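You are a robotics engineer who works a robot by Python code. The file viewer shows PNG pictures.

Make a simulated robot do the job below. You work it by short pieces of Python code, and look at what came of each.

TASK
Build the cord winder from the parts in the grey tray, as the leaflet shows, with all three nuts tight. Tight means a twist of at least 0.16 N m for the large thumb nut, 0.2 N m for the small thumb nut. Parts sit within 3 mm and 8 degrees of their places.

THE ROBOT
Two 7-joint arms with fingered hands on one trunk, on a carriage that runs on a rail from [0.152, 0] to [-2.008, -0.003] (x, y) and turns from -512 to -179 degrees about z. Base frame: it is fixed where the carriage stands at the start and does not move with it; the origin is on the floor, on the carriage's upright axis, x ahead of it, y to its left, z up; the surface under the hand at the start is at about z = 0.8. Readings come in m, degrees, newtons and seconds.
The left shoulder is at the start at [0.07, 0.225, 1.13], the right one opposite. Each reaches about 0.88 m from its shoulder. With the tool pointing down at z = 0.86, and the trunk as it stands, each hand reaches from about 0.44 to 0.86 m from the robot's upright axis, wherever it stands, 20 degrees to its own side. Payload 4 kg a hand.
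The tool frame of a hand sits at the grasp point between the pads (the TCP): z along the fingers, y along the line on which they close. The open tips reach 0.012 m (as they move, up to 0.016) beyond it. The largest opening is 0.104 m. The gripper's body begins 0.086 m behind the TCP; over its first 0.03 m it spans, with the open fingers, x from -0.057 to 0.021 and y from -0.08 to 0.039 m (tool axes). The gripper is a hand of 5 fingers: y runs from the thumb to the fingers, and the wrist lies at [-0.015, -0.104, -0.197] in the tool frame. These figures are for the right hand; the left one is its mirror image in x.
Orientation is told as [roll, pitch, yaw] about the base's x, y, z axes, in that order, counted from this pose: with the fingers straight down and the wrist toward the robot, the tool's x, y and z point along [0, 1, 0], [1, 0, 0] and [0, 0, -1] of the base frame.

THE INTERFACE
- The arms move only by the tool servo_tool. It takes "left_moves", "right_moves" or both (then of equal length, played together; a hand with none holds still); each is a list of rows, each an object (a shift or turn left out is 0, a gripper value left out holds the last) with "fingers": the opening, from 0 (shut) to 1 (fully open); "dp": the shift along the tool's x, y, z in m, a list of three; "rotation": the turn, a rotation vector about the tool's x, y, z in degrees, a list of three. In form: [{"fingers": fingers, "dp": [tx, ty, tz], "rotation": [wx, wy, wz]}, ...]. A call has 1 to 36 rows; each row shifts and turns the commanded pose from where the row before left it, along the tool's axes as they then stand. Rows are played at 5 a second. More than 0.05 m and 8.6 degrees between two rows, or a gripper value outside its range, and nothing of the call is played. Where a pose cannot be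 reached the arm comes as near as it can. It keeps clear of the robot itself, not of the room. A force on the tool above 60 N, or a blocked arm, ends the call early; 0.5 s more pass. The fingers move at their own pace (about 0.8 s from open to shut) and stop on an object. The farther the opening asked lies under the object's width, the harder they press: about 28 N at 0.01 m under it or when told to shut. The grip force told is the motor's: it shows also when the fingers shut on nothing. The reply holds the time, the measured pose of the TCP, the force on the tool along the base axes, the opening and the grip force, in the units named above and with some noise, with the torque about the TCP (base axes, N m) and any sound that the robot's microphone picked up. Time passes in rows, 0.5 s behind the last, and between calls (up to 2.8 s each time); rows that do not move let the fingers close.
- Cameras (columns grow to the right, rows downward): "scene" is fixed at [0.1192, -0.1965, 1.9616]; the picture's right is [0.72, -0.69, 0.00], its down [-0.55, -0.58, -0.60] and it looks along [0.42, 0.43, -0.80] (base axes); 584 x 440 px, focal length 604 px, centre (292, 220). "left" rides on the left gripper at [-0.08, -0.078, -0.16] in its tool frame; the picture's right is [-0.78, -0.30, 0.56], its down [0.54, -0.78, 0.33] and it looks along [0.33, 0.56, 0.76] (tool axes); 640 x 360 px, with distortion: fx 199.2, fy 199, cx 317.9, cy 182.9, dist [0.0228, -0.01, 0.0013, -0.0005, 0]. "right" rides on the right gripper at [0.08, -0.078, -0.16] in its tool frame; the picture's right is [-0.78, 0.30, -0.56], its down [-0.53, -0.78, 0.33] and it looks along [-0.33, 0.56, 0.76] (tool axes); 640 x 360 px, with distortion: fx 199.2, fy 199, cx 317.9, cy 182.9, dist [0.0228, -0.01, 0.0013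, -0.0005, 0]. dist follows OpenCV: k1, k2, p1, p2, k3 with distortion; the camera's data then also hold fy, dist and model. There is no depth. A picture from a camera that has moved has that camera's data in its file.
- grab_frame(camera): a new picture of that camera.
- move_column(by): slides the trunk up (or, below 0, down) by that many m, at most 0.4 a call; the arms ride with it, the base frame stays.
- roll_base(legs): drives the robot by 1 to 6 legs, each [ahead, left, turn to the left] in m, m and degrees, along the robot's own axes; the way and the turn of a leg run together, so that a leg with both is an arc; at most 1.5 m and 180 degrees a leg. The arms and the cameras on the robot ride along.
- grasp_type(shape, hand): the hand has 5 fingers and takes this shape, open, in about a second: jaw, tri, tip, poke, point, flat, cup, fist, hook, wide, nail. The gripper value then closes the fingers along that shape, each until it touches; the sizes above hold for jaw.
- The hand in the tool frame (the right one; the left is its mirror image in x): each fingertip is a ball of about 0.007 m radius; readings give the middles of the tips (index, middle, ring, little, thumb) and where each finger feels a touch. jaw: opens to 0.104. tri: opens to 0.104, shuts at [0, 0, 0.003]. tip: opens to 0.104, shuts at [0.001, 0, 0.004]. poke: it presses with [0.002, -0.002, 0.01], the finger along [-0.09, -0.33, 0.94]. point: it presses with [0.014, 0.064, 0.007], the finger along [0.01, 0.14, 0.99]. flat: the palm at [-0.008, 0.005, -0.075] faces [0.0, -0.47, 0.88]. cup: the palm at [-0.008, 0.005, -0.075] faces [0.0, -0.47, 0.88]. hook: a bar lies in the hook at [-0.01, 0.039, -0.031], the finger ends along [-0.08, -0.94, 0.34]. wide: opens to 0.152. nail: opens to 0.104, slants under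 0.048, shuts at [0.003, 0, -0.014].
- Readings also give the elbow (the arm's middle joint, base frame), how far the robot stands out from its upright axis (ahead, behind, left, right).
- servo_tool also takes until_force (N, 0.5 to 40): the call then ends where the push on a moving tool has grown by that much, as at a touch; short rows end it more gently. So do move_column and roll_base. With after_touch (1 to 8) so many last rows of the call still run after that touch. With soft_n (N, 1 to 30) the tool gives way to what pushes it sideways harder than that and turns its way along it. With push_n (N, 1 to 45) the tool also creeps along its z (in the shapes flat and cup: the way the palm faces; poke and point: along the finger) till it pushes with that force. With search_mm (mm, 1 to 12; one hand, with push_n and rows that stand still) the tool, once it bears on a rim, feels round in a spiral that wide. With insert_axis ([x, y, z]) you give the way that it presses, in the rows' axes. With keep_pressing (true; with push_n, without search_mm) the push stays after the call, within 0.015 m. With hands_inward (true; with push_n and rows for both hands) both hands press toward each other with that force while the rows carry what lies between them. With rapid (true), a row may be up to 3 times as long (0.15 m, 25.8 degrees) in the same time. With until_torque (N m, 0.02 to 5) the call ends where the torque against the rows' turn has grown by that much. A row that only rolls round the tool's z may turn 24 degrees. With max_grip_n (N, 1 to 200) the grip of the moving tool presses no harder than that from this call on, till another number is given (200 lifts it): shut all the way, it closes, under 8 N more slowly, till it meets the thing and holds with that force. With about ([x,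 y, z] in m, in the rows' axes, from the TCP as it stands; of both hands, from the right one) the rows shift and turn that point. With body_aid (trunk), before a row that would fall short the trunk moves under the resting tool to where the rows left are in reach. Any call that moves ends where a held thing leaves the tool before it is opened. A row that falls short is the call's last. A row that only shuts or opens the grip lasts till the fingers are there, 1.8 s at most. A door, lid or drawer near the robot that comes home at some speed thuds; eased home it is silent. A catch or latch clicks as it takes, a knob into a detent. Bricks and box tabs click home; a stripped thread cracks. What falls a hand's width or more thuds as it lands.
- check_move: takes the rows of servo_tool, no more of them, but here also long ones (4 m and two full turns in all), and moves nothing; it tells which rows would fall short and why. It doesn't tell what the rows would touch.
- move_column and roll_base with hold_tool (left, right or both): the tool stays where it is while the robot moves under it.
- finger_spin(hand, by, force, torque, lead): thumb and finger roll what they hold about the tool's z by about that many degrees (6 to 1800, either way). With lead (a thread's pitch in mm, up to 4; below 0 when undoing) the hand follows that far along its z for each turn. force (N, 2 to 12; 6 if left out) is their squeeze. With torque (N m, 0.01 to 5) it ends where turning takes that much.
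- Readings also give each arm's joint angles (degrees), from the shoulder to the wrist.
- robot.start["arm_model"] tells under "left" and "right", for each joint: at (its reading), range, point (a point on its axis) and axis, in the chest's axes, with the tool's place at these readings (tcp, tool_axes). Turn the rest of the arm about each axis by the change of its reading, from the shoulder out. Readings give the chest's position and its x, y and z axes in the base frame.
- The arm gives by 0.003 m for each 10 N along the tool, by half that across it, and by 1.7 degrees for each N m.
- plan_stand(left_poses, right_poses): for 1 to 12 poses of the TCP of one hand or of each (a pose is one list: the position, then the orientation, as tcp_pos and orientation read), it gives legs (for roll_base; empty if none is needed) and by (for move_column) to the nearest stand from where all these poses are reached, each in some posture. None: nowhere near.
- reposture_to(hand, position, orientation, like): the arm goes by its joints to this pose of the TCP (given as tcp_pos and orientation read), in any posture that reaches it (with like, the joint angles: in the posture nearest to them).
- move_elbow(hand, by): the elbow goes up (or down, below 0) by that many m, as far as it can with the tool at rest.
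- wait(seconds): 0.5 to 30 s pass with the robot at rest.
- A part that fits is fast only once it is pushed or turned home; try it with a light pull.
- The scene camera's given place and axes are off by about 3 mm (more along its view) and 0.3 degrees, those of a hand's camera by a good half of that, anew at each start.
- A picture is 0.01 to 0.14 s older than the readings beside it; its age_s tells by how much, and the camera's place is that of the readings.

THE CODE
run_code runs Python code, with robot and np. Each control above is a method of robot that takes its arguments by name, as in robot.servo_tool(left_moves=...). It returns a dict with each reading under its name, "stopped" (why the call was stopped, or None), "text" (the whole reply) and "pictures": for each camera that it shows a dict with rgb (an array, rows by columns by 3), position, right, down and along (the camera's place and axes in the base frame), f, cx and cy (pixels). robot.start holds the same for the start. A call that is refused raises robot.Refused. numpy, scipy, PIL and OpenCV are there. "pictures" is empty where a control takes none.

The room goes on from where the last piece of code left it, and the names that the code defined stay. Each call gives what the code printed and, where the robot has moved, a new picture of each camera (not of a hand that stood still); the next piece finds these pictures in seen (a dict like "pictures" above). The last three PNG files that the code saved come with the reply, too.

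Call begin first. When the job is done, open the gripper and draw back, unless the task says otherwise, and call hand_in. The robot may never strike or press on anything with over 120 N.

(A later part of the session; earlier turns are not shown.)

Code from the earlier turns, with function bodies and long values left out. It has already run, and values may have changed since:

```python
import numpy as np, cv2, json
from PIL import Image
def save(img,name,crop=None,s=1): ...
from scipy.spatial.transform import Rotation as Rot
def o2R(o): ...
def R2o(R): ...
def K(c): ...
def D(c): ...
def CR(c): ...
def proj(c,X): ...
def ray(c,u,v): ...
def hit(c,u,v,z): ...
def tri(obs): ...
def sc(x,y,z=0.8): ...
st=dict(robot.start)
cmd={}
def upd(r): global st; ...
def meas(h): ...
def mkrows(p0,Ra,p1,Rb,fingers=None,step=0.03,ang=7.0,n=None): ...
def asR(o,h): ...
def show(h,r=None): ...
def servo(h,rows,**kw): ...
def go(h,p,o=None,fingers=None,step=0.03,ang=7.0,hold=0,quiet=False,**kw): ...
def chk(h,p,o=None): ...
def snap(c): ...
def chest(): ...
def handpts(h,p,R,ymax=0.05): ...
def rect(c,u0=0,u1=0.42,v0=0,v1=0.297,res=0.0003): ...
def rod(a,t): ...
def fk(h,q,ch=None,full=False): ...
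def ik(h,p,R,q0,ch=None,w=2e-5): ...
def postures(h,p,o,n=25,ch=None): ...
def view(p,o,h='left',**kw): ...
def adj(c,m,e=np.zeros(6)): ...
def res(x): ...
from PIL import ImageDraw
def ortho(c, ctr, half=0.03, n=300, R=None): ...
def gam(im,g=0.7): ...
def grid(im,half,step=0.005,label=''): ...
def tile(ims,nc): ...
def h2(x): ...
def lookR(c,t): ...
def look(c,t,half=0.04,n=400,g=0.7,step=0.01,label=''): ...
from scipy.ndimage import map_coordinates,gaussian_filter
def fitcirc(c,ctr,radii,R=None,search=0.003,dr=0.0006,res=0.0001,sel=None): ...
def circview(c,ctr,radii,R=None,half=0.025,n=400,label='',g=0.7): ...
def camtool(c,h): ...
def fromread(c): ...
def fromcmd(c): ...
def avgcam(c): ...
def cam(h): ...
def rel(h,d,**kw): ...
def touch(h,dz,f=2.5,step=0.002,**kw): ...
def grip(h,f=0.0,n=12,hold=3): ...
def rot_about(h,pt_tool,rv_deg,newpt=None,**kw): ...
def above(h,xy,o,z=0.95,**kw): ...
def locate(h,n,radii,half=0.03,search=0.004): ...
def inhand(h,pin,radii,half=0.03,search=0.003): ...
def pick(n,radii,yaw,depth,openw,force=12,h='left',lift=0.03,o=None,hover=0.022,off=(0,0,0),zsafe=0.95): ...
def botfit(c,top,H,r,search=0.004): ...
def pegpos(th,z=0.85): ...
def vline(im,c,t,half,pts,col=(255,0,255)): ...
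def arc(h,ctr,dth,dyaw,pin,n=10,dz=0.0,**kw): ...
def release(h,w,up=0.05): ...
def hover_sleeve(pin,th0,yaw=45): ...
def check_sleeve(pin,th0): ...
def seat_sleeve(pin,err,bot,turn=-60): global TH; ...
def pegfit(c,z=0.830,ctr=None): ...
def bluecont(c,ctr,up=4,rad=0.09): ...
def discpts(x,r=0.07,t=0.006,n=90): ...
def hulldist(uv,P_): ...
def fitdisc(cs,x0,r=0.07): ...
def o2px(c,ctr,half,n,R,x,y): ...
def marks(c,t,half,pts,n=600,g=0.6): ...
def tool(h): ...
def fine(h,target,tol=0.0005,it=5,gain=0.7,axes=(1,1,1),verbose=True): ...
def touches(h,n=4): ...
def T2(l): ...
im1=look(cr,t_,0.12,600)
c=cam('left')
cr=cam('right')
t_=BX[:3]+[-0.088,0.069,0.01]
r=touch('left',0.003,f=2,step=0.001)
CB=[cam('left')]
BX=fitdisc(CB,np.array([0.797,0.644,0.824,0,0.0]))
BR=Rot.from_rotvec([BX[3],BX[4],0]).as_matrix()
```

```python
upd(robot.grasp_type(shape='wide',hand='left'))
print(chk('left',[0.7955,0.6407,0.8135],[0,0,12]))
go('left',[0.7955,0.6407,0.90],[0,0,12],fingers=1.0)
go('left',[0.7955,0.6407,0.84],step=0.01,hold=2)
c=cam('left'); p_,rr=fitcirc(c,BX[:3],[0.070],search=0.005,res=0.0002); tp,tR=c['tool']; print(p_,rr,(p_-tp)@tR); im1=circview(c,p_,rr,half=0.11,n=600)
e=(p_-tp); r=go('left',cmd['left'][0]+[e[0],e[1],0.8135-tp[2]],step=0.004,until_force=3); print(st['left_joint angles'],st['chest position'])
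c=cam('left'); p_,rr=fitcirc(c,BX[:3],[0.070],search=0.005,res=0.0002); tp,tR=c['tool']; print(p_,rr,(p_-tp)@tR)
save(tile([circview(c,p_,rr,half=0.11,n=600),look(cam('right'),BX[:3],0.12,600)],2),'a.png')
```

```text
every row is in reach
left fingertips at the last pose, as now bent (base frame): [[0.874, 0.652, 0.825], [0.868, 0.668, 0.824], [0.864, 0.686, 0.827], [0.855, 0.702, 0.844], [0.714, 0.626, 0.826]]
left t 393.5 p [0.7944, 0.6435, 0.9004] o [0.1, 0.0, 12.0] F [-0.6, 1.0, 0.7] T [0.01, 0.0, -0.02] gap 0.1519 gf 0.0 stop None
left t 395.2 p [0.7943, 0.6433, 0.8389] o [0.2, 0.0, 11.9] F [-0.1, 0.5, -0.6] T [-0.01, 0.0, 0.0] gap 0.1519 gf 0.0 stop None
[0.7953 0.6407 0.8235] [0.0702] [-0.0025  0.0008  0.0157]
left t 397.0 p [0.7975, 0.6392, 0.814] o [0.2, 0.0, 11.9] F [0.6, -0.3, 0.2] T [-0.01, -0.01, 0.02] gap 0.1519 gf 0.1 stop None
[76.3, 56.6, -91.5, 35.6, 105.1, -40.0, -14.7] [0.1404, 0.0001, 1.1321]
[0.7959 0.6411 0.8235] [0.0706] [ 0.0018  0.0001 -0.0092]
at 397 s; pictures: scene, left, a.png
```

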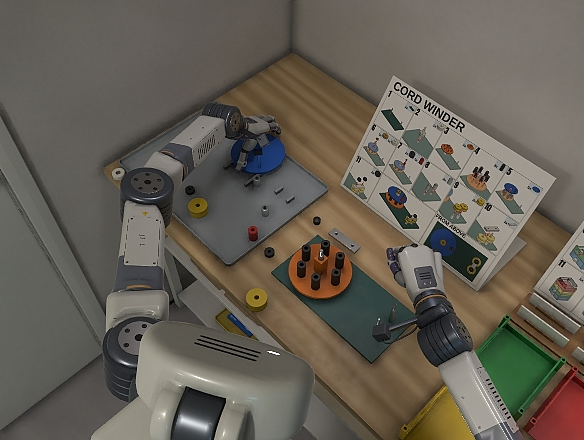

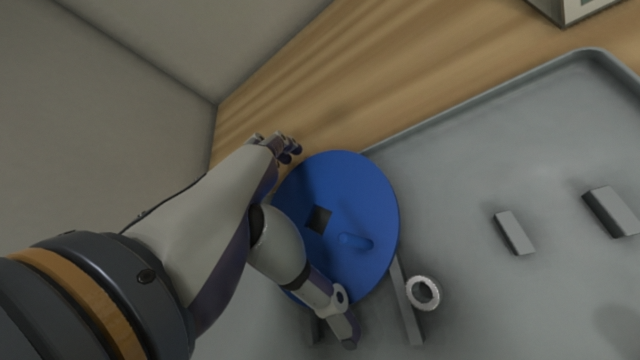

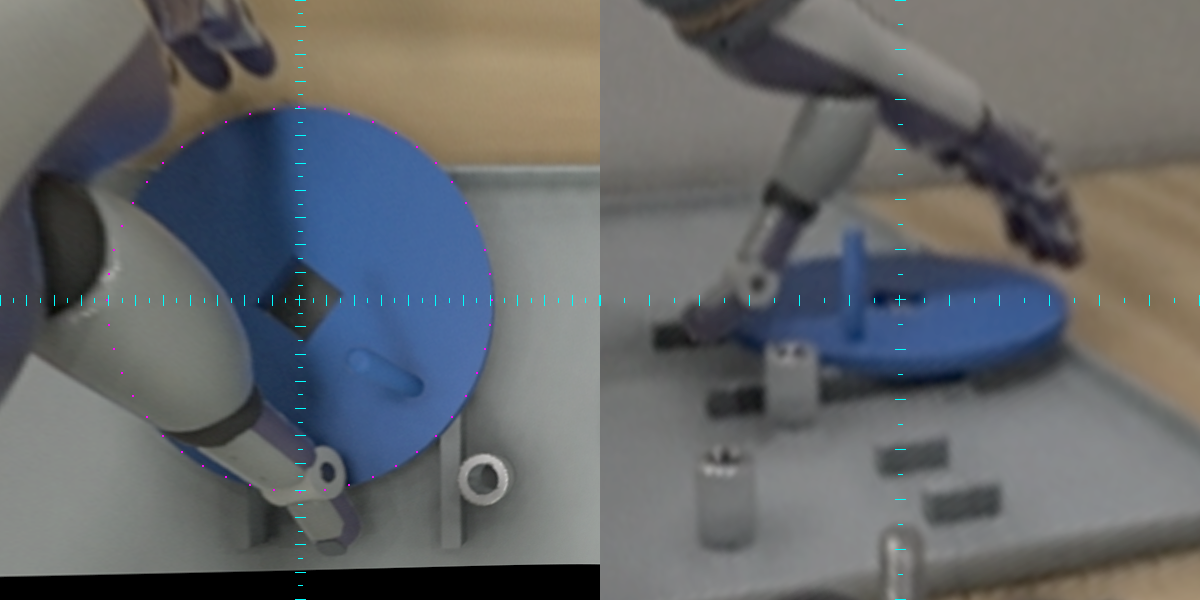

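```python
rel('left',[0,0,-0.001],quiet=True)
for f in (0.95,0.91,0.87,0.8):
    r=servo('left',[{'fingers':f}]+[{}]*3,max_grip_n=14); show('left'); print('  ',r['left_fingertips'],r.get('left_touch'))
c=cam('left'); p_,rr=fitcirc(c,BX[:3],[0.070],search=0.005,res=0.0002); tp,tR=c['tool']; print(p_,rr,(p_-tp)@tR)
save(tile([circview(c,p_,rr,half=0.11,n=600),look(cam('right'),BX[:3],0.12,600)],2),'a.png')
```

```text
left t 399.8 p [0.7955, 0.6389, 0.8134] o [0.2, -0.1, 11.9] F [0.1, 0.0, 1.3] T [-0.01, -0.08, 0.0] gap 0.1428 gf 1.2 stop None
   [[-0.0061, 0.077, -0.0099], [0.0109, 0.0779, -0.0099], [0.0277, 0.0743, -0.0091], [0.0441, 0.0703, -0.0301], [0.0005, -0.0773, -0.0085]] [[-0.0059, 0.0718, -0.0082], None, None, None, None]
left t 401.1 p [0.7951, 0.6399, 0.8143] o [0.2, -0.3, 12.0] F [-0.1, 0.2, 1.9] T [0.0, -0.07, 0.01] gap 0.1363 gf 1.1 stop None
   [[-0.0062, 0.0768, -0.0087], [0.0113, 0.0765, -0.0085], [0.0276, 0.0707, -0.0073], [0.0431, 0.0683, -0.0275], [-0.0011, -0.0759, -0.0063]] [[-0.0061, 0.0719, -0.0079], [0.0099, 0.0707, -0.0075], [0.0263, 0.0668, -0.0084], None, [-0.0002, -0.0667, -0.0091]]
left t 402.6 p [0.7952, 0.6405, 0.8139] o [0.2, -0.2, 12.1] F [0.3, 0.4, 3.4] T [-0.01, -0.01, 0.01] gap 0.1362 gf 11.1 stop None
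   [[-0.0055, 0.0765, -0.0088], [0.0105, 0.0759, -0.0072], [0.0276, 0.0716, -0.0065], [0.0436, 0.0669, -0.0256], [0.0006, -0.0745, -0.0072]] [[-0.0063, 0.0707, -0.0073], [0.0104, 0.0693, -0.0067], [0.0261, 0.0659, -0.0078], None, [-0.0001, -0.0677, -0.008]]
left t 403.5 p [0.7951, 0.6402, 0.8142] o [0.2, -0.3, 12.0] F [-0.2, -0.5, 3.6] T [0.03, -0.05, -0.01] gap 0.1353 gf 14.2 stop None
   [[-0.0061, 0.0761, -0.008], [0.0105, 0.0759, -0.0072], [0.0288, 0.0709, -0.0061], [0.0436, 0.0669, -0.0256], [0.0006, -0.0745, -0.0072]] [[-0.0061, 0.071, -0.0066], [0.0096, 0.07, -0.0073], [0.0254, 0.0664, -0.0071], None, [0.0003, -0.0679, -0.0073]]
[0.7975 0.6415 0.8235] [0.0706] [ 0.0011  0.0024 -0.0084]
at 404 s; pictures: scene, left, a.png
```

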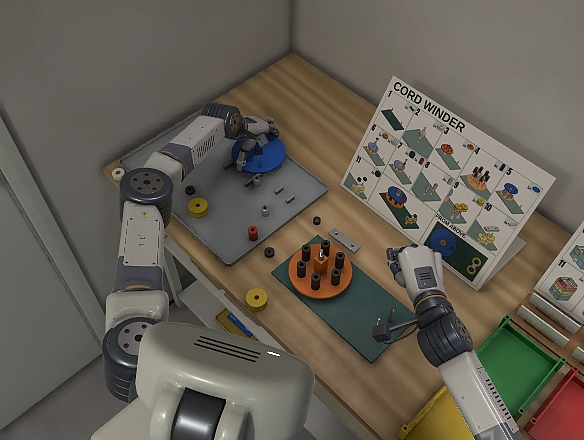

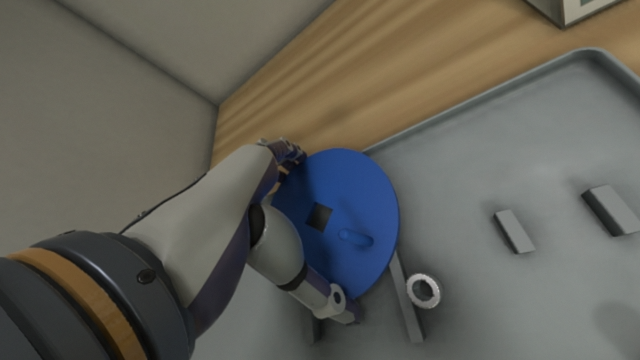

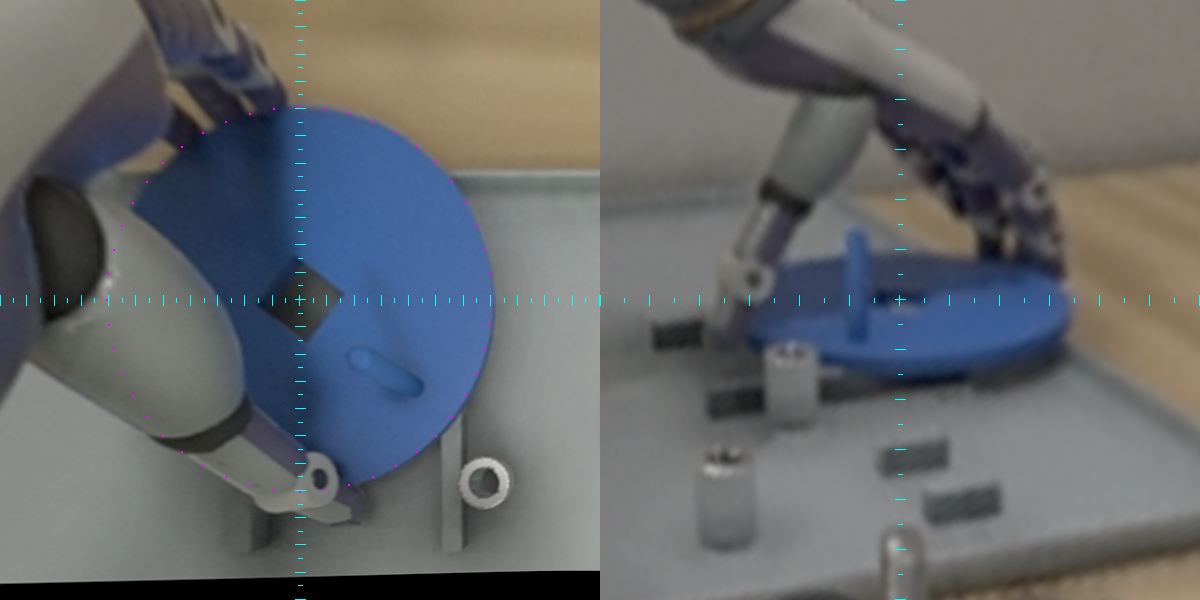

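```python
def discin(x0=None):
    c=cam('left'); tp,tR=c['tool']; p0=tp+tR@(dpin if x0 is None else x0)
    p_,rr=fitcirc(c,p0,[0.070],search=0.005,dr=0.0016,res=0.0002); print('disc in tool',((p_-tp)@tR*1000).round(1),rr); return c,p_,rr
dpin=np.array([0.0011,0.0024,-0.0084])
rel('left',[0,0,0.014],step=0.002,hold=3); touches('left',3); c,p_,rr=discin()
r=upd(robot.wait(seconds=8)); show('left'); touches('left',3); c,p_,rr=discin()
save(tile([circview(c,p_,rr,half=0.11,n=600),look(cam('right'),BX[:3],0.12,600)],2),'a.png')
```

```text
left t 405.6 p [0.795, 0.6383, 0.8269] o [0.2, -0.2, 12.0] F [0.0, -0.5, 1.0] T [-0.01, 0.03, -0.01] gap 0.1232 gf 12.9 stop stopped in row 9 (left hand): the held thing left the tool; the commanded pose is now the measured one
touch {1: [7.9, 71.5, 6.2]} tips [[-6.0, 67.1, -1.4], [10.4, 68.0, -1.3], [0.1, -67.7, -4.0]]
disc in tool [ 4.2  8.2 -8.4] [0.0716]
left t 415.2 p [0.7946, 0.6395, 0.8285] o [0.2, -0.3, 12.0] F [0.2, 0.4, 1.4] T [0.04, -0.09, 0.02] gap 0.1224 gf 0.1 stop None
touch {1: [8.0, 71.2, 5.6]} tips [[-6.0, 67.1, -1.4], [10.4, 68.0, -1.3], [0.1, -67.7, -4.0]]
disc in tool [-2.7  6.7 -8.4] [0.0684]
at 417 s; pictures: scene, left, a.png
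```

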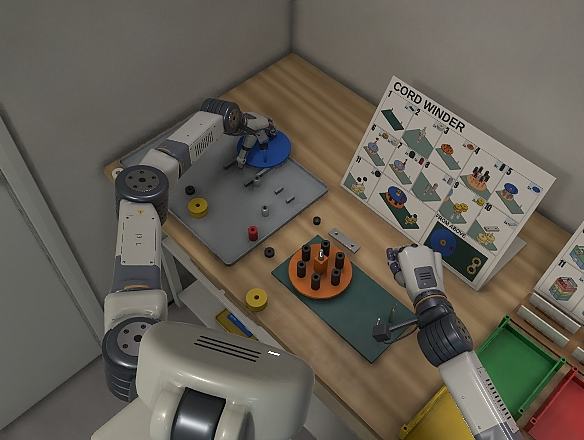

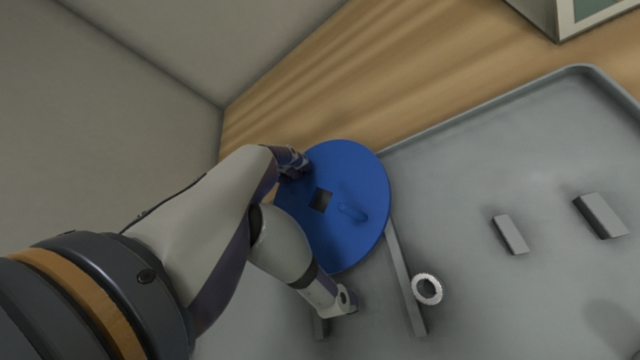

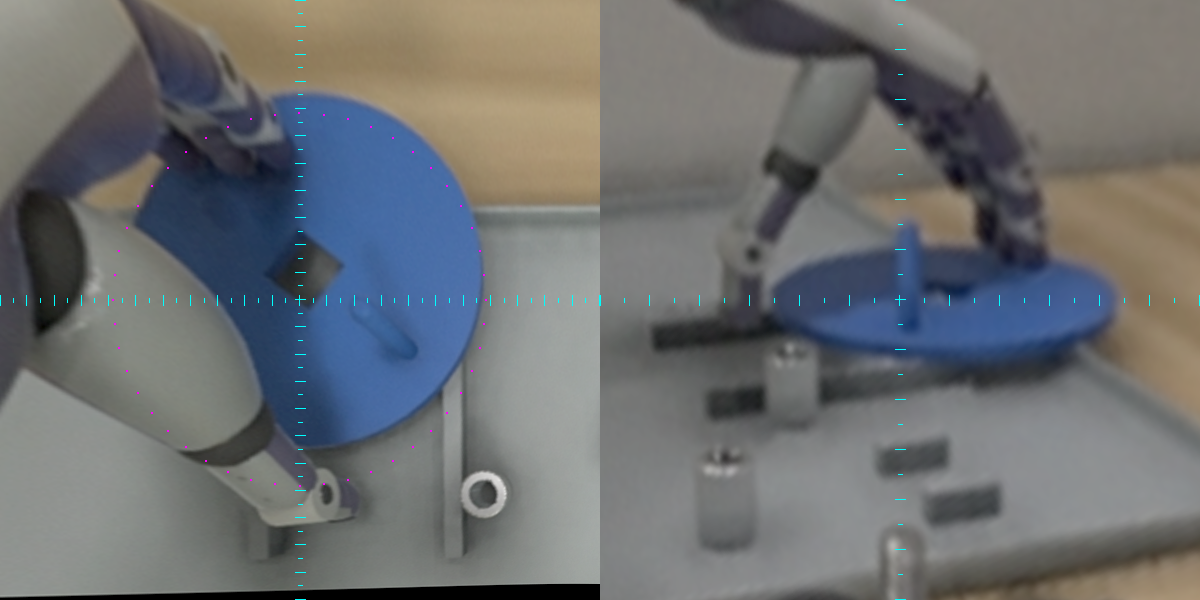

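```python
rel('left',[0,0,0.02],step=0.005,quiet=True)
go('left',[0.78,0.66,0.93],[0,0,25],fingers=1.0,hold=1)
go('left',[0.77,0.70,0.95],[0,0,45],hold=3); CB=[cam('left')]
go('left',[0.72,0.70,0.95],[0,0,15],hold=3); CB.append(cam('left'))
go('left',[0.70,0.60,0.93],[0,0,30],hold=3); CB.append(cam('left'))
BX=fitdisc(CB,np.array([0.812,0.642,0.824,0,0.0])); BR=Rot.from_rotvec([BX[3],BX[4],0]).as_matrix()
for c in CB: fitdisc([c],BX)
save(tile([grid(gam(ortho(c,BX[:3],0.1,400,BR)),0.1,0.01) for c in CB],3),'a.png')
```

```text
left t 419.1 p [0.779, 0.6599, 0.9308] o [0.0, -0.1, 25.1] F [0.4, -0.3, -0.2] T [0.0, 0.0, 0.01] gap 0.1517 gf 0.1 stop None
left t 420.5 p [0.7681, 0.7007, 0.9496] o [0.2, -0.1, 45.1] F [-0.1, 0.1, 0.3] T [0.01, -0.03, -0.03] gap 0.1517 gf 0.0 stop None
left t 422.2 p [0.7202, 0.7011, 0.9502] o [0.1, 0.2, 14.9] F [-0.1, 0.4, 0.0] T [0.0, 0.02, 0.05] gap 0.1517 gf 0.0 stop None
left t 423.7 p [0.6983, 0.6024, 0.929] o [0.2, 0.1, 29.9] F [-0.4, 0.4, 0.3] T [0.01, 0.02, 0.03] gap 0.1517 gf 0.0 stop None
disc [0.8193 0.6444 0.8238] [-0.4232  1.6148] med res 0.23
disc [0.8192 0.6441 0.8222] [0.4602 0.7359] med res 0.1
disc [0.8203 0.6447 0.8221] [0.0216 0.8278] med res 0.08
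disc [0.8201 0.6456 0.8223] [-0.2896  0.424 ] med res 0.11
at 424 s; pictures: scene, left, a.png
```

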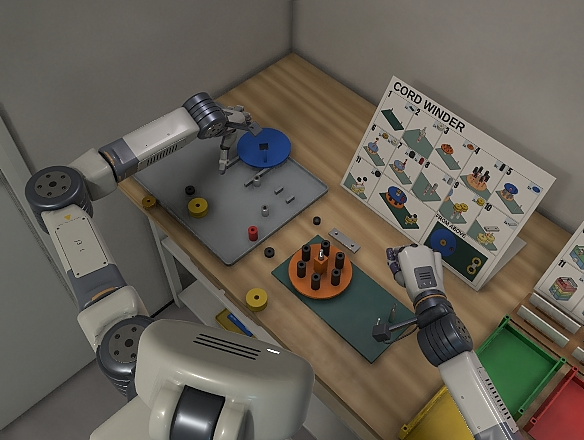

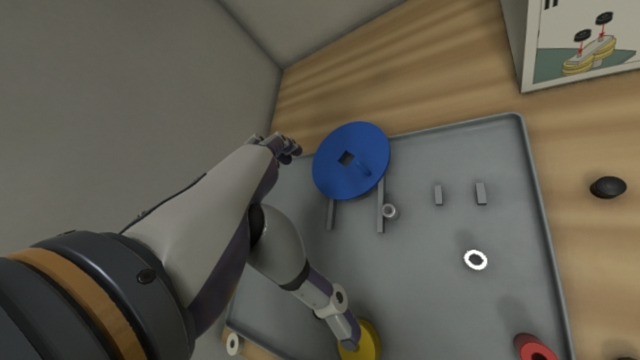

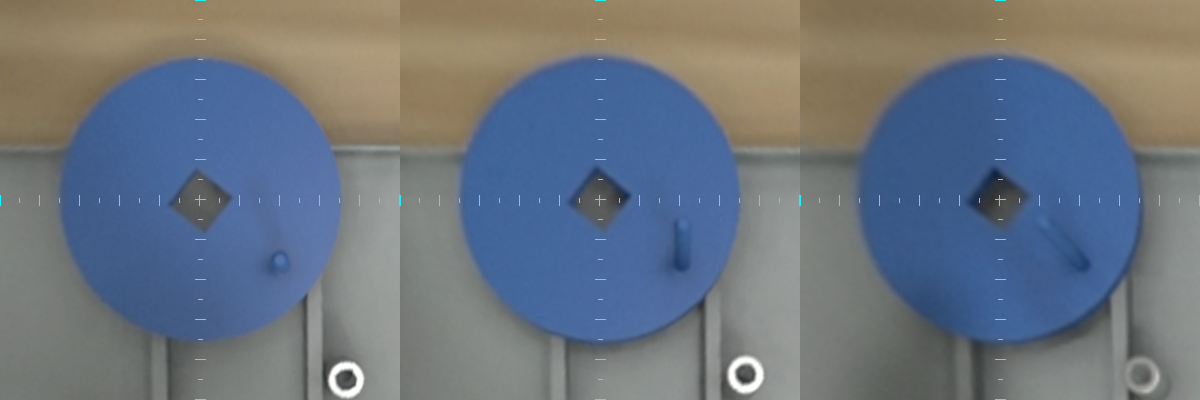

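```python
print(st['right_elbow'],st['right_joint angles'])
r=upd(robot.move_elbow(hand='right',by=0.08)); print(r['stopped'],st['right_elbow'],st['right_joint angles'])
r=upd(robot.move_column(by=-0.07,hold_tool='both')); print(r['stopped'],st['right_elbow'],st['right_joint angles'],st['chest position']); show('right'); show('left')
print(cmd['left'][0],cmd['right'][0])
print(chk('left',[0.820,0.645,0.810],[0,2.0,20]))
```

```text
[0.4888, -0.34, 0.9759] [58.7, 23.3, -69.8, 101.7, -156.7, 24.9, -140.6]
None [0.4981, -0.3509, 0.9996] [64.4, 24.8, -76.3, 101.9, -163.6, 23.4, -128.3]
None [0.5167, -0.3539, 0.9866] [74.9, 25.6, -77.7, 104.3, -154.8, 27.2, -127.1] [0.1412, 0.0007, 1.0649]
right t 426.1 p [0.7197, 0.1321, 0.9664] o [0.2, -45.0, 54.6] F [-0.7, -0.3, -0.6] T [0.03, -0.01, -0.01] gap 0.0 gf 0.0 stop None
left t 426.1 p [0.6992, 0.6013, 0.929] o [0.1, 0.1, 29.8] F [0.7, -0.4, 0.2] T [-0.01, 0.0, 0.0] gap 0.1517 gf 0.0 stop None
[0.7  0.6  0.93] [0.72  0.13  0.965]
every row is in reach
left fingertips at the last pose, as now bent (base frame): [[0.898, 0.67, 0.82], [0.893, 0.686, 0.819], [0.888, 0.701, 0.823], [0.875, 0.715, 0.841], [0.74, 0.619, 0.827]]
at 426 s; pictures: scene
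```

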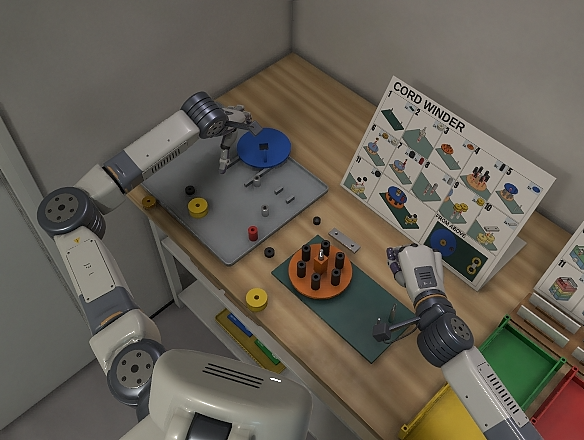

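```python
DC=np.array([0.820,0.645,0.8228])
go('left',[0.76,0.62,0.92],[0,2,20],quiet=True)
go('left',[0.8195,0.645,0.90],[0,2,20],quiet=True)
go('left',[0.8195,0.645,0.835],step=0.01,hold=2)
c=cam('left'); p_,rr=fitcirc(c,DC,[0.070],search=0.005,res=0.0002); tp,tR=c['tool']; print(p_,rr,(p_-tp)@tR)
e=0.6*(p_-tp)+0.4*(DC-cmd['left'][0]); r=go('left',cmd['left'][0]+[e[0]-0.0005,e[1],0.811-0.5*(tp[2]+cmd['left'][0][2])],step=0.004,until_force=3); print(st['left_joint angles'],st['left_elbow'])
for f in (0.95,0.91,0.87,0.8):
    r=servo('left',[{'fingers':f}]+[{}]*3,max_grip_n=14); show('left'); print('  ',r['left_fingertips'],r.get('left_touch'))
touches('left',3)
c=cam('left'); p_,rr=fitcirc(c,DC,[0.070],search=0.005,res=0.0002); tp,tR=c['tool']; print(p_,rr,(p_-tp)@tR); dpin=(p_-tp)@tR
save(tile([circview(c,p_,rr,half=0.11,n=600),look(cam('right'),DC,0.12,600)],2),'a.png')
```

```text
left t 430.0 p [0.8175, 0.6468, 0.8348] o [0.0, 1.9, 20.0] F [1.3, 0.6, 0.4] T [0.0, 0.0, 0.0] gap 0.1517 gf 0.0 stop None
[0.82   0.645  0.8228] [0.0706] [-0.0021  0.0017  0.0124]
left t 431.9 p [0.8203, 0.6445, 0.8104] o [0.0, 1.9, 20.0] F [0.7, 1.2, -0.6] T [-0.01, -0.02, 0.02] gap 0.1517 gf 0.1 stop None
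[82.4, 50.0, -84.3, 25.0, 91.9, -50.6, -6.6] [0.4408, 0.4745, 1.0356]
left t 434.4 p [0.8202, 0.6446, 0.8108] o [0.0, 1.9, 20.0] F [1.5, 0.4, 0.1] T [0.03, -0.01, 0.02] gap 0.143 gf 1.0 stop None
   [[-0.0061, 0.0782, -0.0114], [0.0107, 0.0783, -0.0086], [0.0265, 0.0734, -0.008], [0.0429, 0.0667, -0.0265], [0.0004, -0.0786, -0.0094]] [None, None, None, None, [-0.0003, -0.0691, -0.0101]]
left t 435.5 p [0.8189, 0.6457, 0.8097] o [-0.1, 1.9, 20.0] F [-0.7, 0.1, 0.6] T [0.01, 0.0, 0.0] gap 0.141 gf 4.4 stop None
   [[-0.0061, 0.0775, -0.0096], [0.0109, 0.0775, -0.0081], [0.0265, 0.0734, -0.008], [0.0434, 0.0689, -0.0289], [0.0005, -0.0766, -0.0087]] [[-0.0065, 0.0719, -0.0135], None, None, None, [0.0, -0.0683, -0.0091]]
left t 436.5 p [0.8189, 0.6458, 0.8098] o [-0.1, 1.9, 20.0] F [1.1, -0.2, 2.1] T [-0.01, -0.01, 0.0] gap 0.1409 gf 4.7 stop None
   [[-0.0057, 0.0769, -0.0088], [0.0107, 0.0755, -0.0075], [0.0281, 0.0728, -0.0072], [0.0438, 0.0689, -0.0278], [0.0005, -0.0766, -0.0087]] [[-0.0065, 0.0708, -0.0128], [0.0101, 0.0697, -0.0092], None, None, [0.0005, -0.0684, -0.0088]]
left t 437.7 p [0.8189, 0.6459, 0.8098] o [-0.1, 1.9, 20.0] F [-0.1, 0.6, 1.6] T [-0.01, 0.01, 0.0] gap 0.1409 gf 4.5 stop None
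   [[-0.0057, 0.0769, -0.0088], [0.0107, 0.0755, -0.0075], [0.0281, 0.0728, -0.0072], [0.0438, 0.0689, -0.0278], [0.0005, -0.0766, -0.0087]] [[-0.0062, 0.0715, -0.0131], [0.0098, 0.07, -0.0086], None, None, [-0.0007, -0.0692, -0.0092]]
touch {0: [-5.9, 71.0, -13.7], 1: [9.9, 69.9, -7.3], 4: [-0.2, -68.8, -9.1]} tips [[-6.3, 76.3, -9.7], [10.7, 75.5, -7.5], [0.5, -76.6, -8.7]]
[0.821  0.6458 0.8228] [0.0702] [-0.0007  0.0014 -0.0125]
at 439 s; pictures: scene, left, a.png
```

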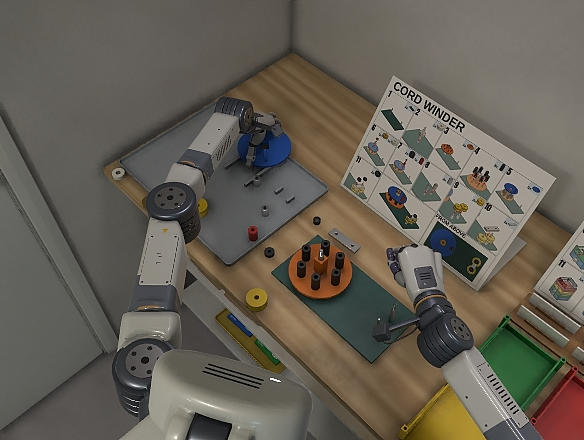

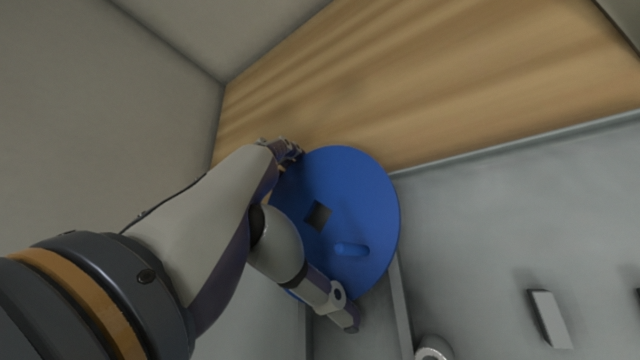

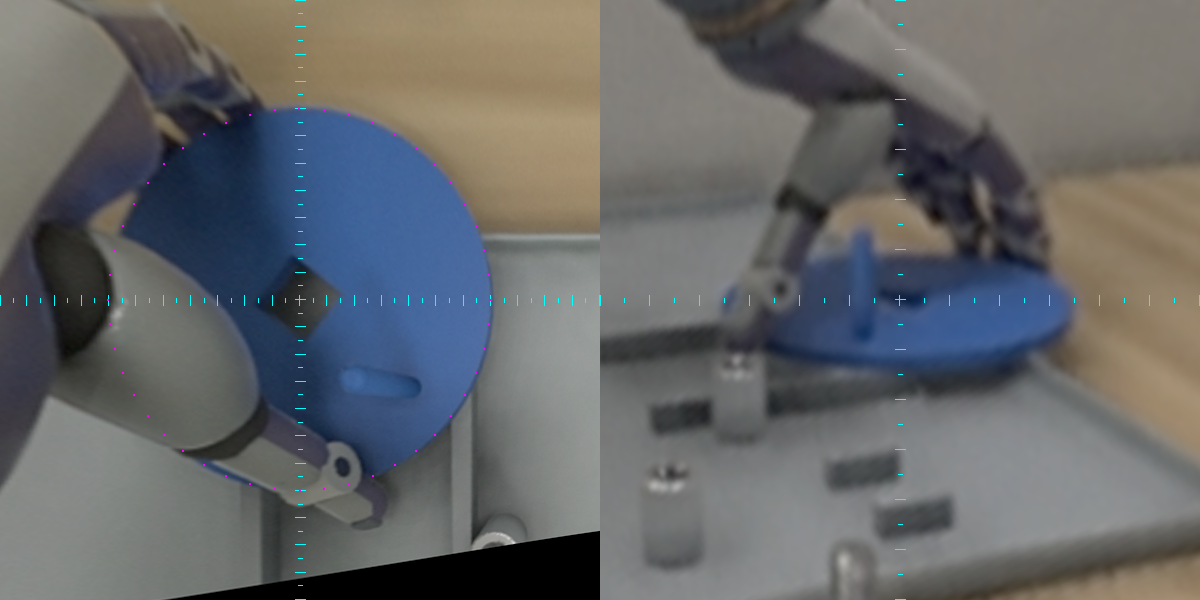

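```python
r=rel('left',[0,0,0.009],step=0.0015,hold=3); touches('left',3); c,p_,rr=discin()
save(tile([circview(c,p_,rr,half=0.11,n=600),look(cam('right'),DC,0.12,600)],2),'a.png')
```

```text
left t 441.6 p [0.8195, 0.6436, 0.821] o [-0.1, 2.4, 20.0] F [2.0, -0.2, 7.6] T [-0.17, 0.5, 0.0] gap 0.1247 gf 13.0 stop None
touch {0: [-5.4, 60.0, -4.7], 1: [9.5, 60.2, -1.1], 4: [-0.3, -69.0, 4.1]} tips [[-6.7, 65.8, -1.4], [10.5, 66.1, -1.5], [-0.1, -66.2, -2.1]]
disc in tool [  2.7   2.6 -12.6] [0.0702]
at 443 s; pictures: scene, left, a.png
```

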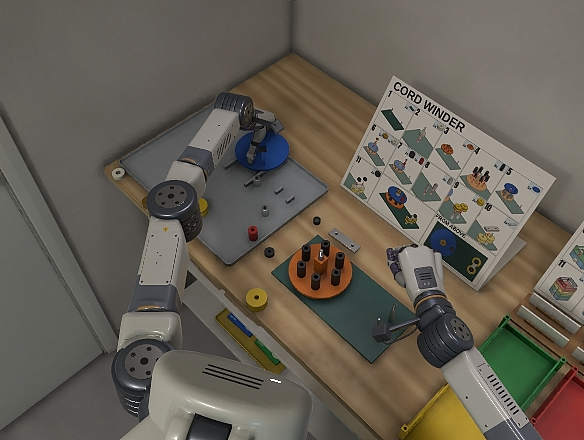

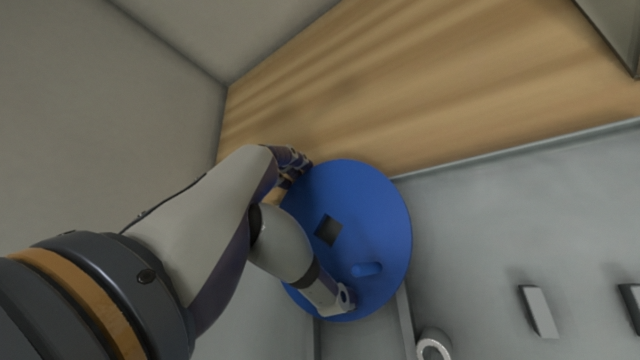

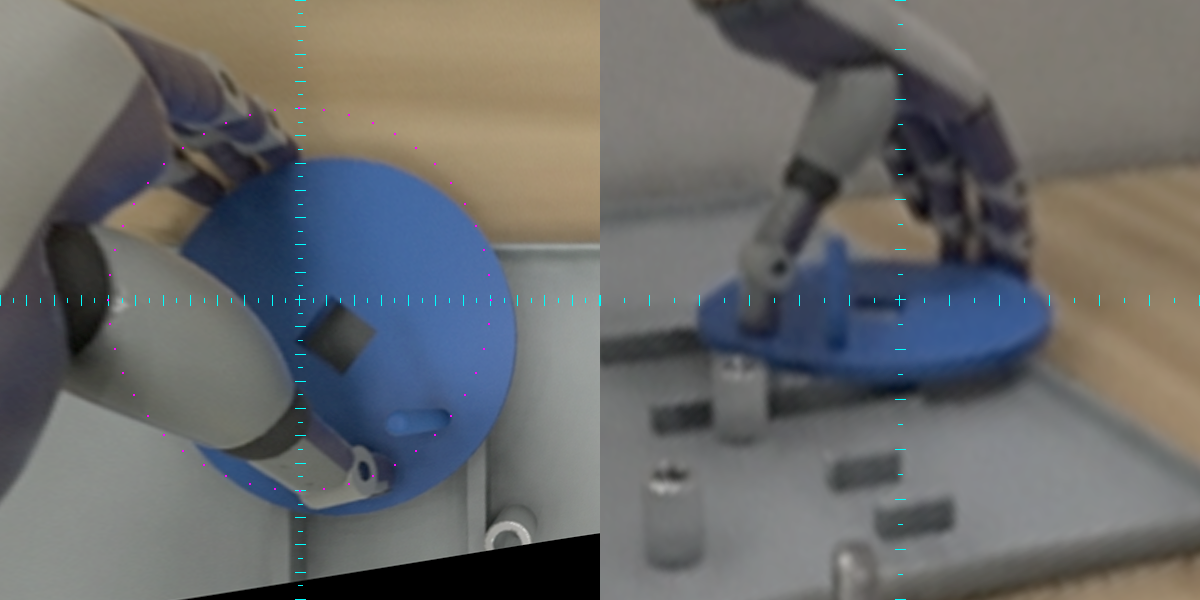

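```python
rel('left',[0,0,0.02],step=0.005,quiet=True)
go('left',[0.80,0.65,0.92],[0,0,22],fingers=1.0,hold=1)
go('left',[0.77,0.70,0.95],[0,0,45],hold=3); CB=[cam('left')]
go('left',[0.72,0.70,0.95],[0,0,15],hold=3); CB.append(cam('left'))
BX=fitdisc(CB,np.array([0.81,0.642,0.823,0,0.0])); BR=Rot.from_rotvec([BX[3],BX[4],0]).as_matrix()
for c in CB: fitdisc([c],BX)
save(tile([grid(gam(ortho(c,BX[:3],0.1,400,BR)),0.1,0.01) for c in CB],2),'a.png')
```

```text
left t 444.0 p [0.8186, 0.6448, 0.8226] o [-0.1, 2.7, 19.9] F [-0.3, -0.5, 0.5] T [-0.06, 0.08, -0.03] gap 0.1216 gf 0.0 stop stopped in row 2 (left hand): the held thing left the tool; the commanded pose is now the measured one
left t 445.3 p [0.8003, 0.6512, 0.9198] o [0.2, -0.1, 21.9] F [-0.6, -0.4, -0.5] T [-0.05, 0.01, 0.01] gap 0.1514 gf 0.2 stop None
left t 447.0 p [0.7681, 0.7001, 0.949] o [0.1, -0.2, 44.9] F [0.1, 1.5, -0.8] T [0.01, 0.0, -0.03] gap 0.1514 gf 0.0 stop None
left t 448.6 p [0.7212, 0.7002, 0.9501] o [0.3, -0.2, 15.1] F [-0.9, -1.3, 0.1] T [0.02, -0.01, -0.03] gap 0.1514 gf 0.0 stop None
disc [0.8081 0.6405 0.825 ] [-1.2647  3.6937] med res 0.33
disc [0.8075 0.6403 0.822 ] [0.0264 0.5067] med res 0.1
disc [0.8097 0.641  0.8226] [-0.0218  0.8692] med res 0.1
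at 449 s; pictures: scene, left, a.png
```

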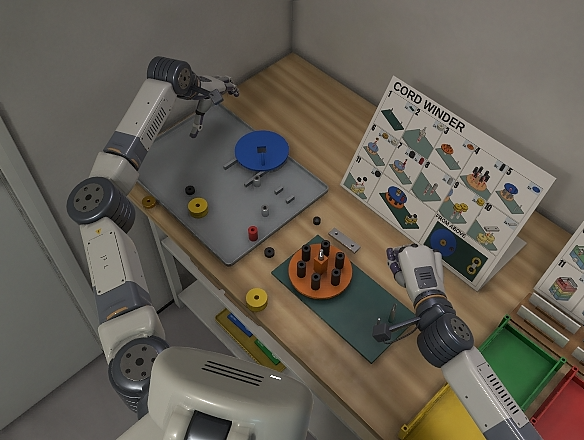

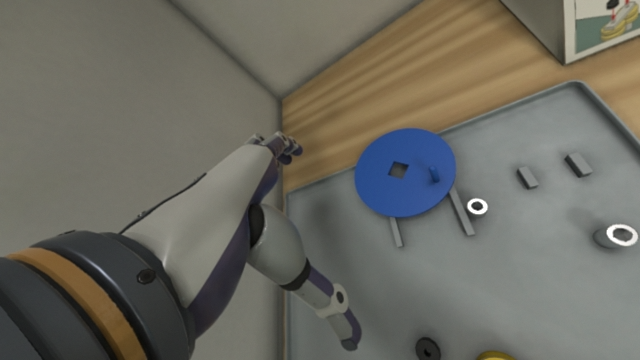

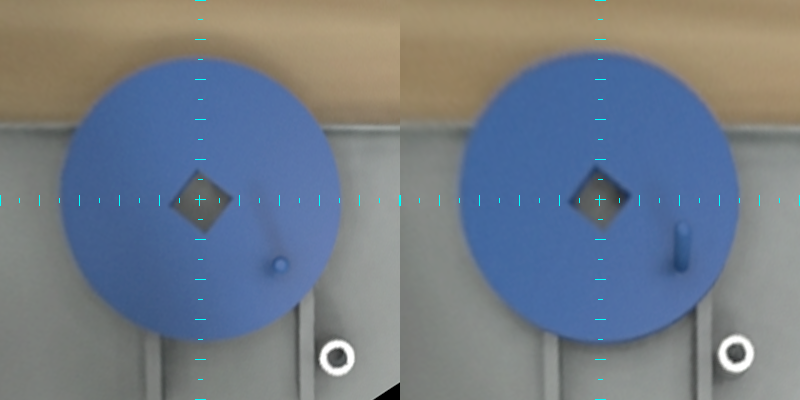

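```python
DC=np.array([0.8085,0.6407,0.8224]); Ro=o2R([0,3.5,16]); T0=DC-Ro@[0,0.002,-0.0144]; print(T0)
go('left',[0.77,0.64,0.93],Ro,quiet=True)
go('left',T0+[0,0,0.085],Ro,quiet=True)
go('left',T0+[0,0,0.028],step=0.01,hold=2)
c=cam('left'); p_,rr=fitcirc(c,DC,[0.070],search=0.005,res=0.0002); tp,tR=c['tool']; print(p_,rr,(p_-tp)@tR,tp-cmd['left'][0])
e=0.5*((p_-DC)-(tp-cmd['left'][0])); r=go('left',T0+e,step=0.004,until_force=3)
c=cam('left'); p_,rr=fitcirc(c,DC,[0.070],search=0.005,res=0.0002); tp,tR=c['tool']; print(p_,rr,(p_-tp)@tR)
d=np.array([np.cos(np.radians(16)),np.sin(np.radians(16)),0])
r=rel('left',-0.0065*d,step=0.001,hold=2); touches('left',2)
c=cam('left'); p_,rr=fitcirc(c,DC,[0.070],search=0.005,res=0.0002); tp,tR=c['tool']; print(p_,rr,(p_-tp)@tR)
for f in (0.97,0.94,0.91,0.88,0.85,0.78):
    r=servo('left',[{'fingers':f}]+[{}]*2,max_grip_n=14); print(f,r['left_finger_gap'],r['left_finger_force'],r['left_ft_force'],(np.array(r['left_fingertips'])[[0,1,2,4]]*1000).round(1).tolist(),r.get('left_touch'))
touches('left',3)
c=cam('left'); p_,rr=fitcirc(c,DC,[0.070],search=0.006,res=0.0002); tp,tR=c['tool']; print(p_,rr,(p_-tp)@tR); dpin=(p_-tp)@tR
save(tile([circview(c,p_,rr,half=0.11,n=600),look(cam('right'),DC,0.12,600)],2),'a.png')
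```

```text
[0.8057 0.6399 0.8081]
left t 453.2 p [0.8063, 0.6402, 0.836] o [0.0, 3.3, 16.2] F [0.1, 0.5, 0.2] T [0.01, -0.01, -0.01] gap 0.1514 gf 0.1 stop None
[0.8087 0.6409 0.8224] [0.0706] [0.0006 0.0035 0.0137] [ 0.0006 -0.0003  0.0001]
left t 455.3 p [0.8057, 0.6393, 0.8069] o [0.0, 3.3, 16.2] F [-0.2, -0.4, 0.0] T [-0.01, -0.02, 0.0] gap 0.1514 gf 0.0 stop None
[0.8079 0.6411 0.8224] [0.0706] [ 0.001   0.0012 -0.0146]
left t 457.2 p [0.8012, 0.6379, 0.8078] o [0.0, 3.3, 16.2] F [0.9, 0.4, 0.5] T [0.01, -0.04, 0.0] gap 0.1513 gf 0.0 stop None
touch {} tips [[-5.8, 83.1, -14.2], [10.9, 82.5, -13.2], [-0.1, -84.4, -15.2]]
[0.8075 0.6413 0.8224] [0.0706] [ 0.0012  0.0061 -0.0143]
0.97 0.144 0.8 [0.3, -0.3, 0.5] [[-6.1, 79.5, -10.8], [11.2, 77.8, -10.2], [27.0, 74.1, -9.3], [0.3, -79.2, -11.0]] [[-0.0062, 0.0692, -0.0173], None, None, None, None]
0.94 0.1443 4.8 [0.2, -0.6, 0.4] [[-5.9, 77.9, -10.5], [11.8, 78.0, -8.4], [26.9, 72.9, -8.1], [-0.1, -77.9, -9.2]] [[-0.0066, 0.0695, -0.0175], None, None, None, [0.0003, -0.0687, -0.0098]]
0.91 0.1442 4.6 [1.7, -0.4, 0.2] [[-6.1, 76.7, -9.8], [11.4, 76.8, -9.3], [26.9, 72.9, -8.1], [-0.1, -77.9, -9.2]] [[-0.0076, 0.0704, -0.0181], None, None, None, [0.0003, -0.0691, -0.01]]
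0.88 0.1442 5.6 [-0.1, 0.8, 0.6] [[-6.1, 76.7, -9.8], [11.4, 76.8, -9.3], [26.9, 72.9, -8.1], [-0.1, -77.9, -9.2]] [[-0.0069, 0.07, -0.0181], None, None, None, [-0.0005, -0.0688, -0.0106]]
0.85 0.1439 4.6 [0.6, -0.2, 1.7] [[-6.1, 76.7, -9.8], [11.4, 76.8, -9.3], [26.9, 72.9, -8.1], [-0.1, -77.9, -9.2]] [[-0.0059, 0.0703, -0.0177], None, None, None, [0.0005, -0.069, -0.0099]]
0.78 0.1437 5.1 [0.9, 0.2, 1.8] [[-6.1, 76.7, -9.8], [11.4, 76.8, -9.3], [26.9, 72.9, -8.1], [-0.1, -77.9, -9.2]] [[-0.0066, 0.07, -0.0187], None, None, None, [-0.0003, -0.0691, -0.0088]]
touch {0: [-5.7, 70.1, -18.0], 4: [-0.2, -69.0, -10.0]} tips [[-6.1, 76.7, -9.8], [11.4, 76.8, -9.3], [-0.1, -77.9, -9.2]]
[0.8025 0.6397 0.8224] [0.0706] [ 0.0012  0.0013 -0.0144]
at 466 s; pictures: scene, left, a.png
```

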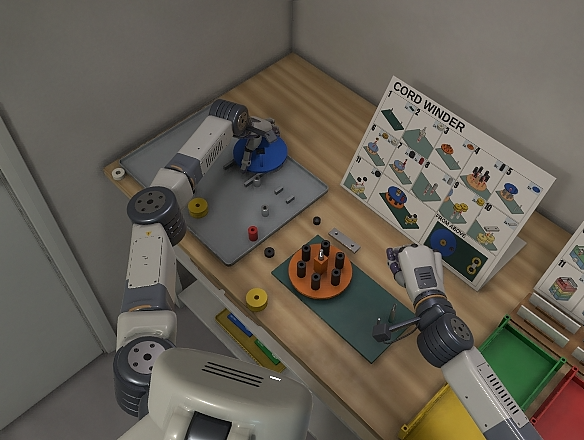

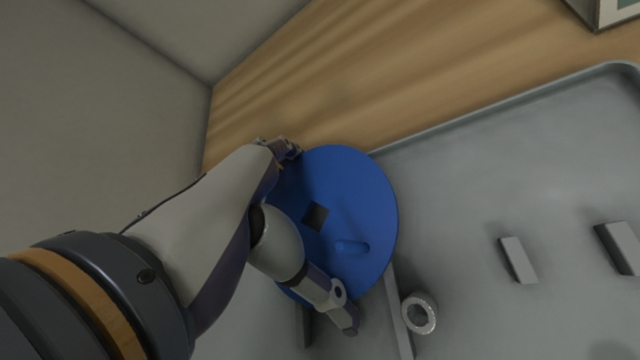

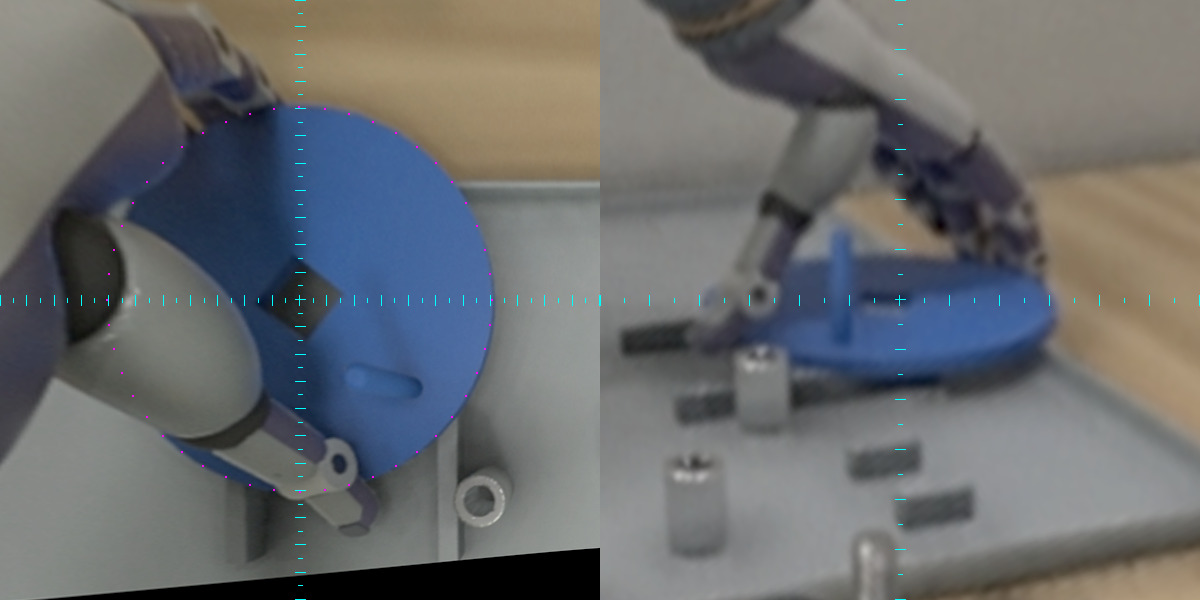

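```python
r=servo('left',[{'fingers':1.0}]+[{}]*2)
rel('left',0.003*d,quiet=True)
rel('left',[0,0,0.03],step=0.006,quiet=True)
go('left',[0.77,0.68,0.95],[0,0,25],hold=1)
upd(robot.grasp_type(shape='tri',hand='left'))
r=upd(robot.roll_base(legs=[[0.009,0,-22]],hold_tool='both')); print(r['stopped'],r['robot x, y, heading'],r['chest position'])
show('left'); show('right'); print(cmd['left'][0],cmd['right'][0]); print(st['left_joint angles'],st['right_joint angles'],st['right_elbow'],st['left_elbow'])
for f in (0.62,0.55):
    r=servo('left',[{'fingers':f}]+[{}]*3); print(f,r['left_finger_gap'],r['left_fingertips'])
show('left')
print(chk('left',[0.843,0.644,0.822],[0,0,6]))
```

```text
left t 470.4 p [0.7706, 0.6784, 0.949] o [0.0, -0.3, 24.9] F [0.0, -0.1, -0.5] T [0.05, -0.03, 0.0] gap 0.1515 gf 0.0 stop None
None [0.1467, 0.0007, -22.1] [0.1484, 0.0002, 1.0653]
left t 475.2 p [0.7711, 0.6785, 0.9477] o [-0.1, -0.3, 25.0] F [-0.1, -0.9, 0.3] T [0.01, 0.01, -0.01] gap 0.1 gf 0.1 stop None
right t 475.2 p [0.7191, 0.1308, 0.964] o [0.2, -45.1, 54.5] F [-1.0, 1.0, 0.1] T [0.01, 0.0, 0.01] gap 0.0 gf 0.0 stop None
[0.77 0.68 0.95] [0.72  0.13  0.965]
[79.5, 100.7, -66.4, 56.8, 82.3, -64.9, 3.3] [83.5, -1.9, -88.6, 84.9, -144.5, 13.4, -131.4] [0.4534, -0.333, 1.0268] [0.3862, 0.5097, 1.0795]
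0.62 0.0648 [[-0.0079, 0.0392, 0.0041], [0.0088, 0.0396, 0.004], [0.0247, -0.0074, -0.0547], [0.0372, -0.0085, -0.0623], [0.0001, -0.0402, 0.0033]]
0.55 0.0569 [[-0.0077, 0.0363, 0.0037], [0.0089, 0.0345, 0.0047], [0.0247, -0.0074, -0.0547], [0.0356, -0.0084, -0.0612], [-0.0006, -0.0362, 0.0029]]
left t 478.4 p [0.7709, 0.6784, 0.9479] o [-0.1, -0.4, 25.1] F [-0.2, 0.1, -0.2] T [0.03, -0.02, 0.0] gap 0.0569 gf 0.0 stop None
every row is in reach
left fingertips at the last pose, as now bent (base frame): [[0.882, 0.638, 0.818], [0.879, 0.655, 0.818], [0.835, 0.666, 0.877], [0.833, 0.677, 0.883], [0.809, 0.638, 0.819]]
at 478 s; pictures: scene, left
```

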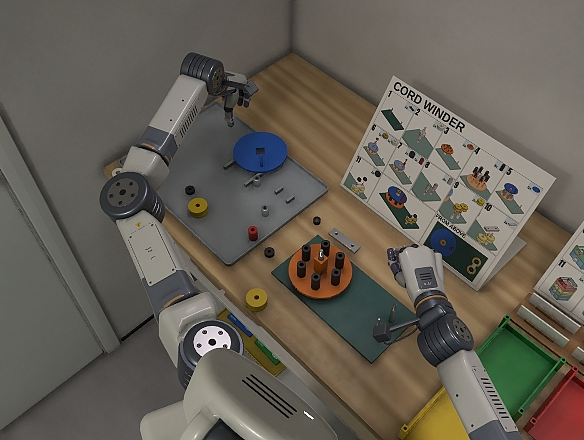

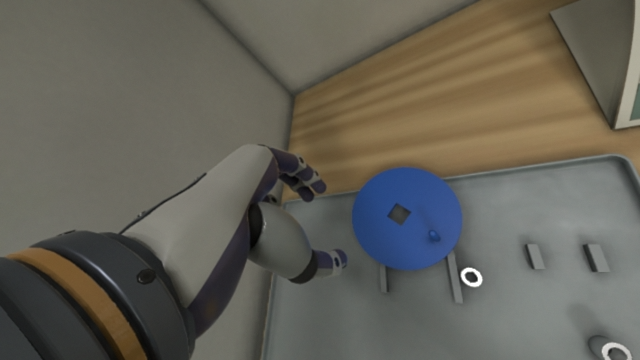

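```python
def fitsq(c,ctr,ang,side=0.0226,R=None,search=0.003,da=6,res=0.0001,sides=(0,1,2,3),ds=0.0):
    R=np.eye(3) if R is None else R; ctr=np.array(ctr,float)
    half=side*0.72+search+0.002; n=int(2*half/res); res=2*half/n
    im=np.sqrt(ortho(c,ctr,half,n,R).astype(float)+4)
    gy=gaussian_filter(im,(3,3,0),order=(1,0,0)); gx=gaussian_filter(im,(3,3,0),order=(0,1,0))
    g=np.arange(-search,search+1e-9,2*res); A_,B_=np.meshgrid(g,g,indexing='ij'); best=(-1,)
    t=np.linspace(-0.4,0.4,12)*side
    for a in np.arange(ang-da,ang+da+1e-6,0.4):
        nx=[];ny=[];px=[];py=[]
        for k in sides:
            b=np.radians(a+90*k); nx+=[np.cos(b)]*12; ny+=[np.sin(b)]*12; px+=list(side/2*np.cos(b)-t*np.sin(b)); py+=list(side/2*np.sin(b)+t*np.cos(b))
        nx,ny,px,py=map(np.array,(nx,ny,px,py))
        row=np.clip(np.rint((n-1)/2-(A_[...,None]+px)/res).astype(int),0,n-1); col=np.clip(np.rint((n-1)/2-(B_[...,None]+py)/res).astype(int),0,n-1)
        S=(np.linalg.norm(gy[row,col]*nx[:,None]+gx[row,col]*ny[:,None],axis=-1)**0.7).mean(-1); i=np.unravel_index(S.argmax(),S.shape)
        if S[i]>best[0]: best=(S[i],ctr+A_[i]*R[:,0]+B_[i]*R[:,1],a)
    return best[1],round(float(best[2]),1)
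def sqview(c,ctr,ang,side=0.0226,R=None,half=0.03,n=400,g=0.7,label=''):
    im=Image.fromarray(grid(gam(ortho(c,ctr,half,n,R),g),half,label=label)); d=ImageDraw.Draw(im)
    for k in range(4):
        b=np.radians(ang+90*k)
        for t in np.linspace(-.5,.5,9)*side:
            x=(n-1)/2-(side/2*np.sin(b)+t*np.cos(b))*n/2/half; y=(n-1)/2-(side/2*np.cos(b)-t*np.sin(b))*n/2/half; d.rectangle([x-.5,y-.5,x+.5,y+.5],fill=(255,0,255))
    return np.array(im)
c=cam('left'); p_,rr=fitcirc(c,[0.8025,0.64,0.8224],[0.0704],search=0.006,res=0.0002); hc,ha=fitsq(c,p_,51); print(p_,hc,ha); im0=sqview(c,hc,ha)
DC=p_; yw=ha-45; Ro=o2R([0,0,yw]); T0=DC+Ro@[0,0.0405,0]
go('left',T0+[0,0,0.06],Ro,fingers=0.63,quiet=True)
go('left',T0+[0,0,0.017],Ro,step=0.01,hold=3); print(st['left_fingertips'],st['left_joint angles'])
c=cam('left'); p_,rr=fitcirc(c,DC,[0.0704],search=0.006,res=0.0002); tp,tR=c['tool']; print(p_,(p_-tp)@tR)
save(tile([im0,sqview(c,p_,ha,half=0.05),look(cam('right'),DC+[0.03,0,0],0.08,400)],3),'a.png')
```

```text
[0.8031 0.6386 0.8224] [0.8033 0.6388 0.8224] 52.2
left t 481.9 p [0.8446, 0.6417, 0.8383] o [0.0, -0.4, 7.4] F [-0.1, 1.0, -0.1] T [-0.02, -0.03, -0.01] gap 0.0661 gf 0.0 stop None
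[[-0.0091, 0.0388, 0.0033], [0.0093, 0.0388, 0.0034], [0.0248, -0.0067, -0.0552], [0.0356, -0.0084, -0.0612], [0.0, -0.0411, 0.0028]] [69.6, 86.5, -74.1, 37.7, 107.8, -51.5, -25.3]
[0.8027 0.6392 0.8224] [ 0.0023 -0.0422  0.0162]
at 482 s; pictures: scene, left, a.png
```

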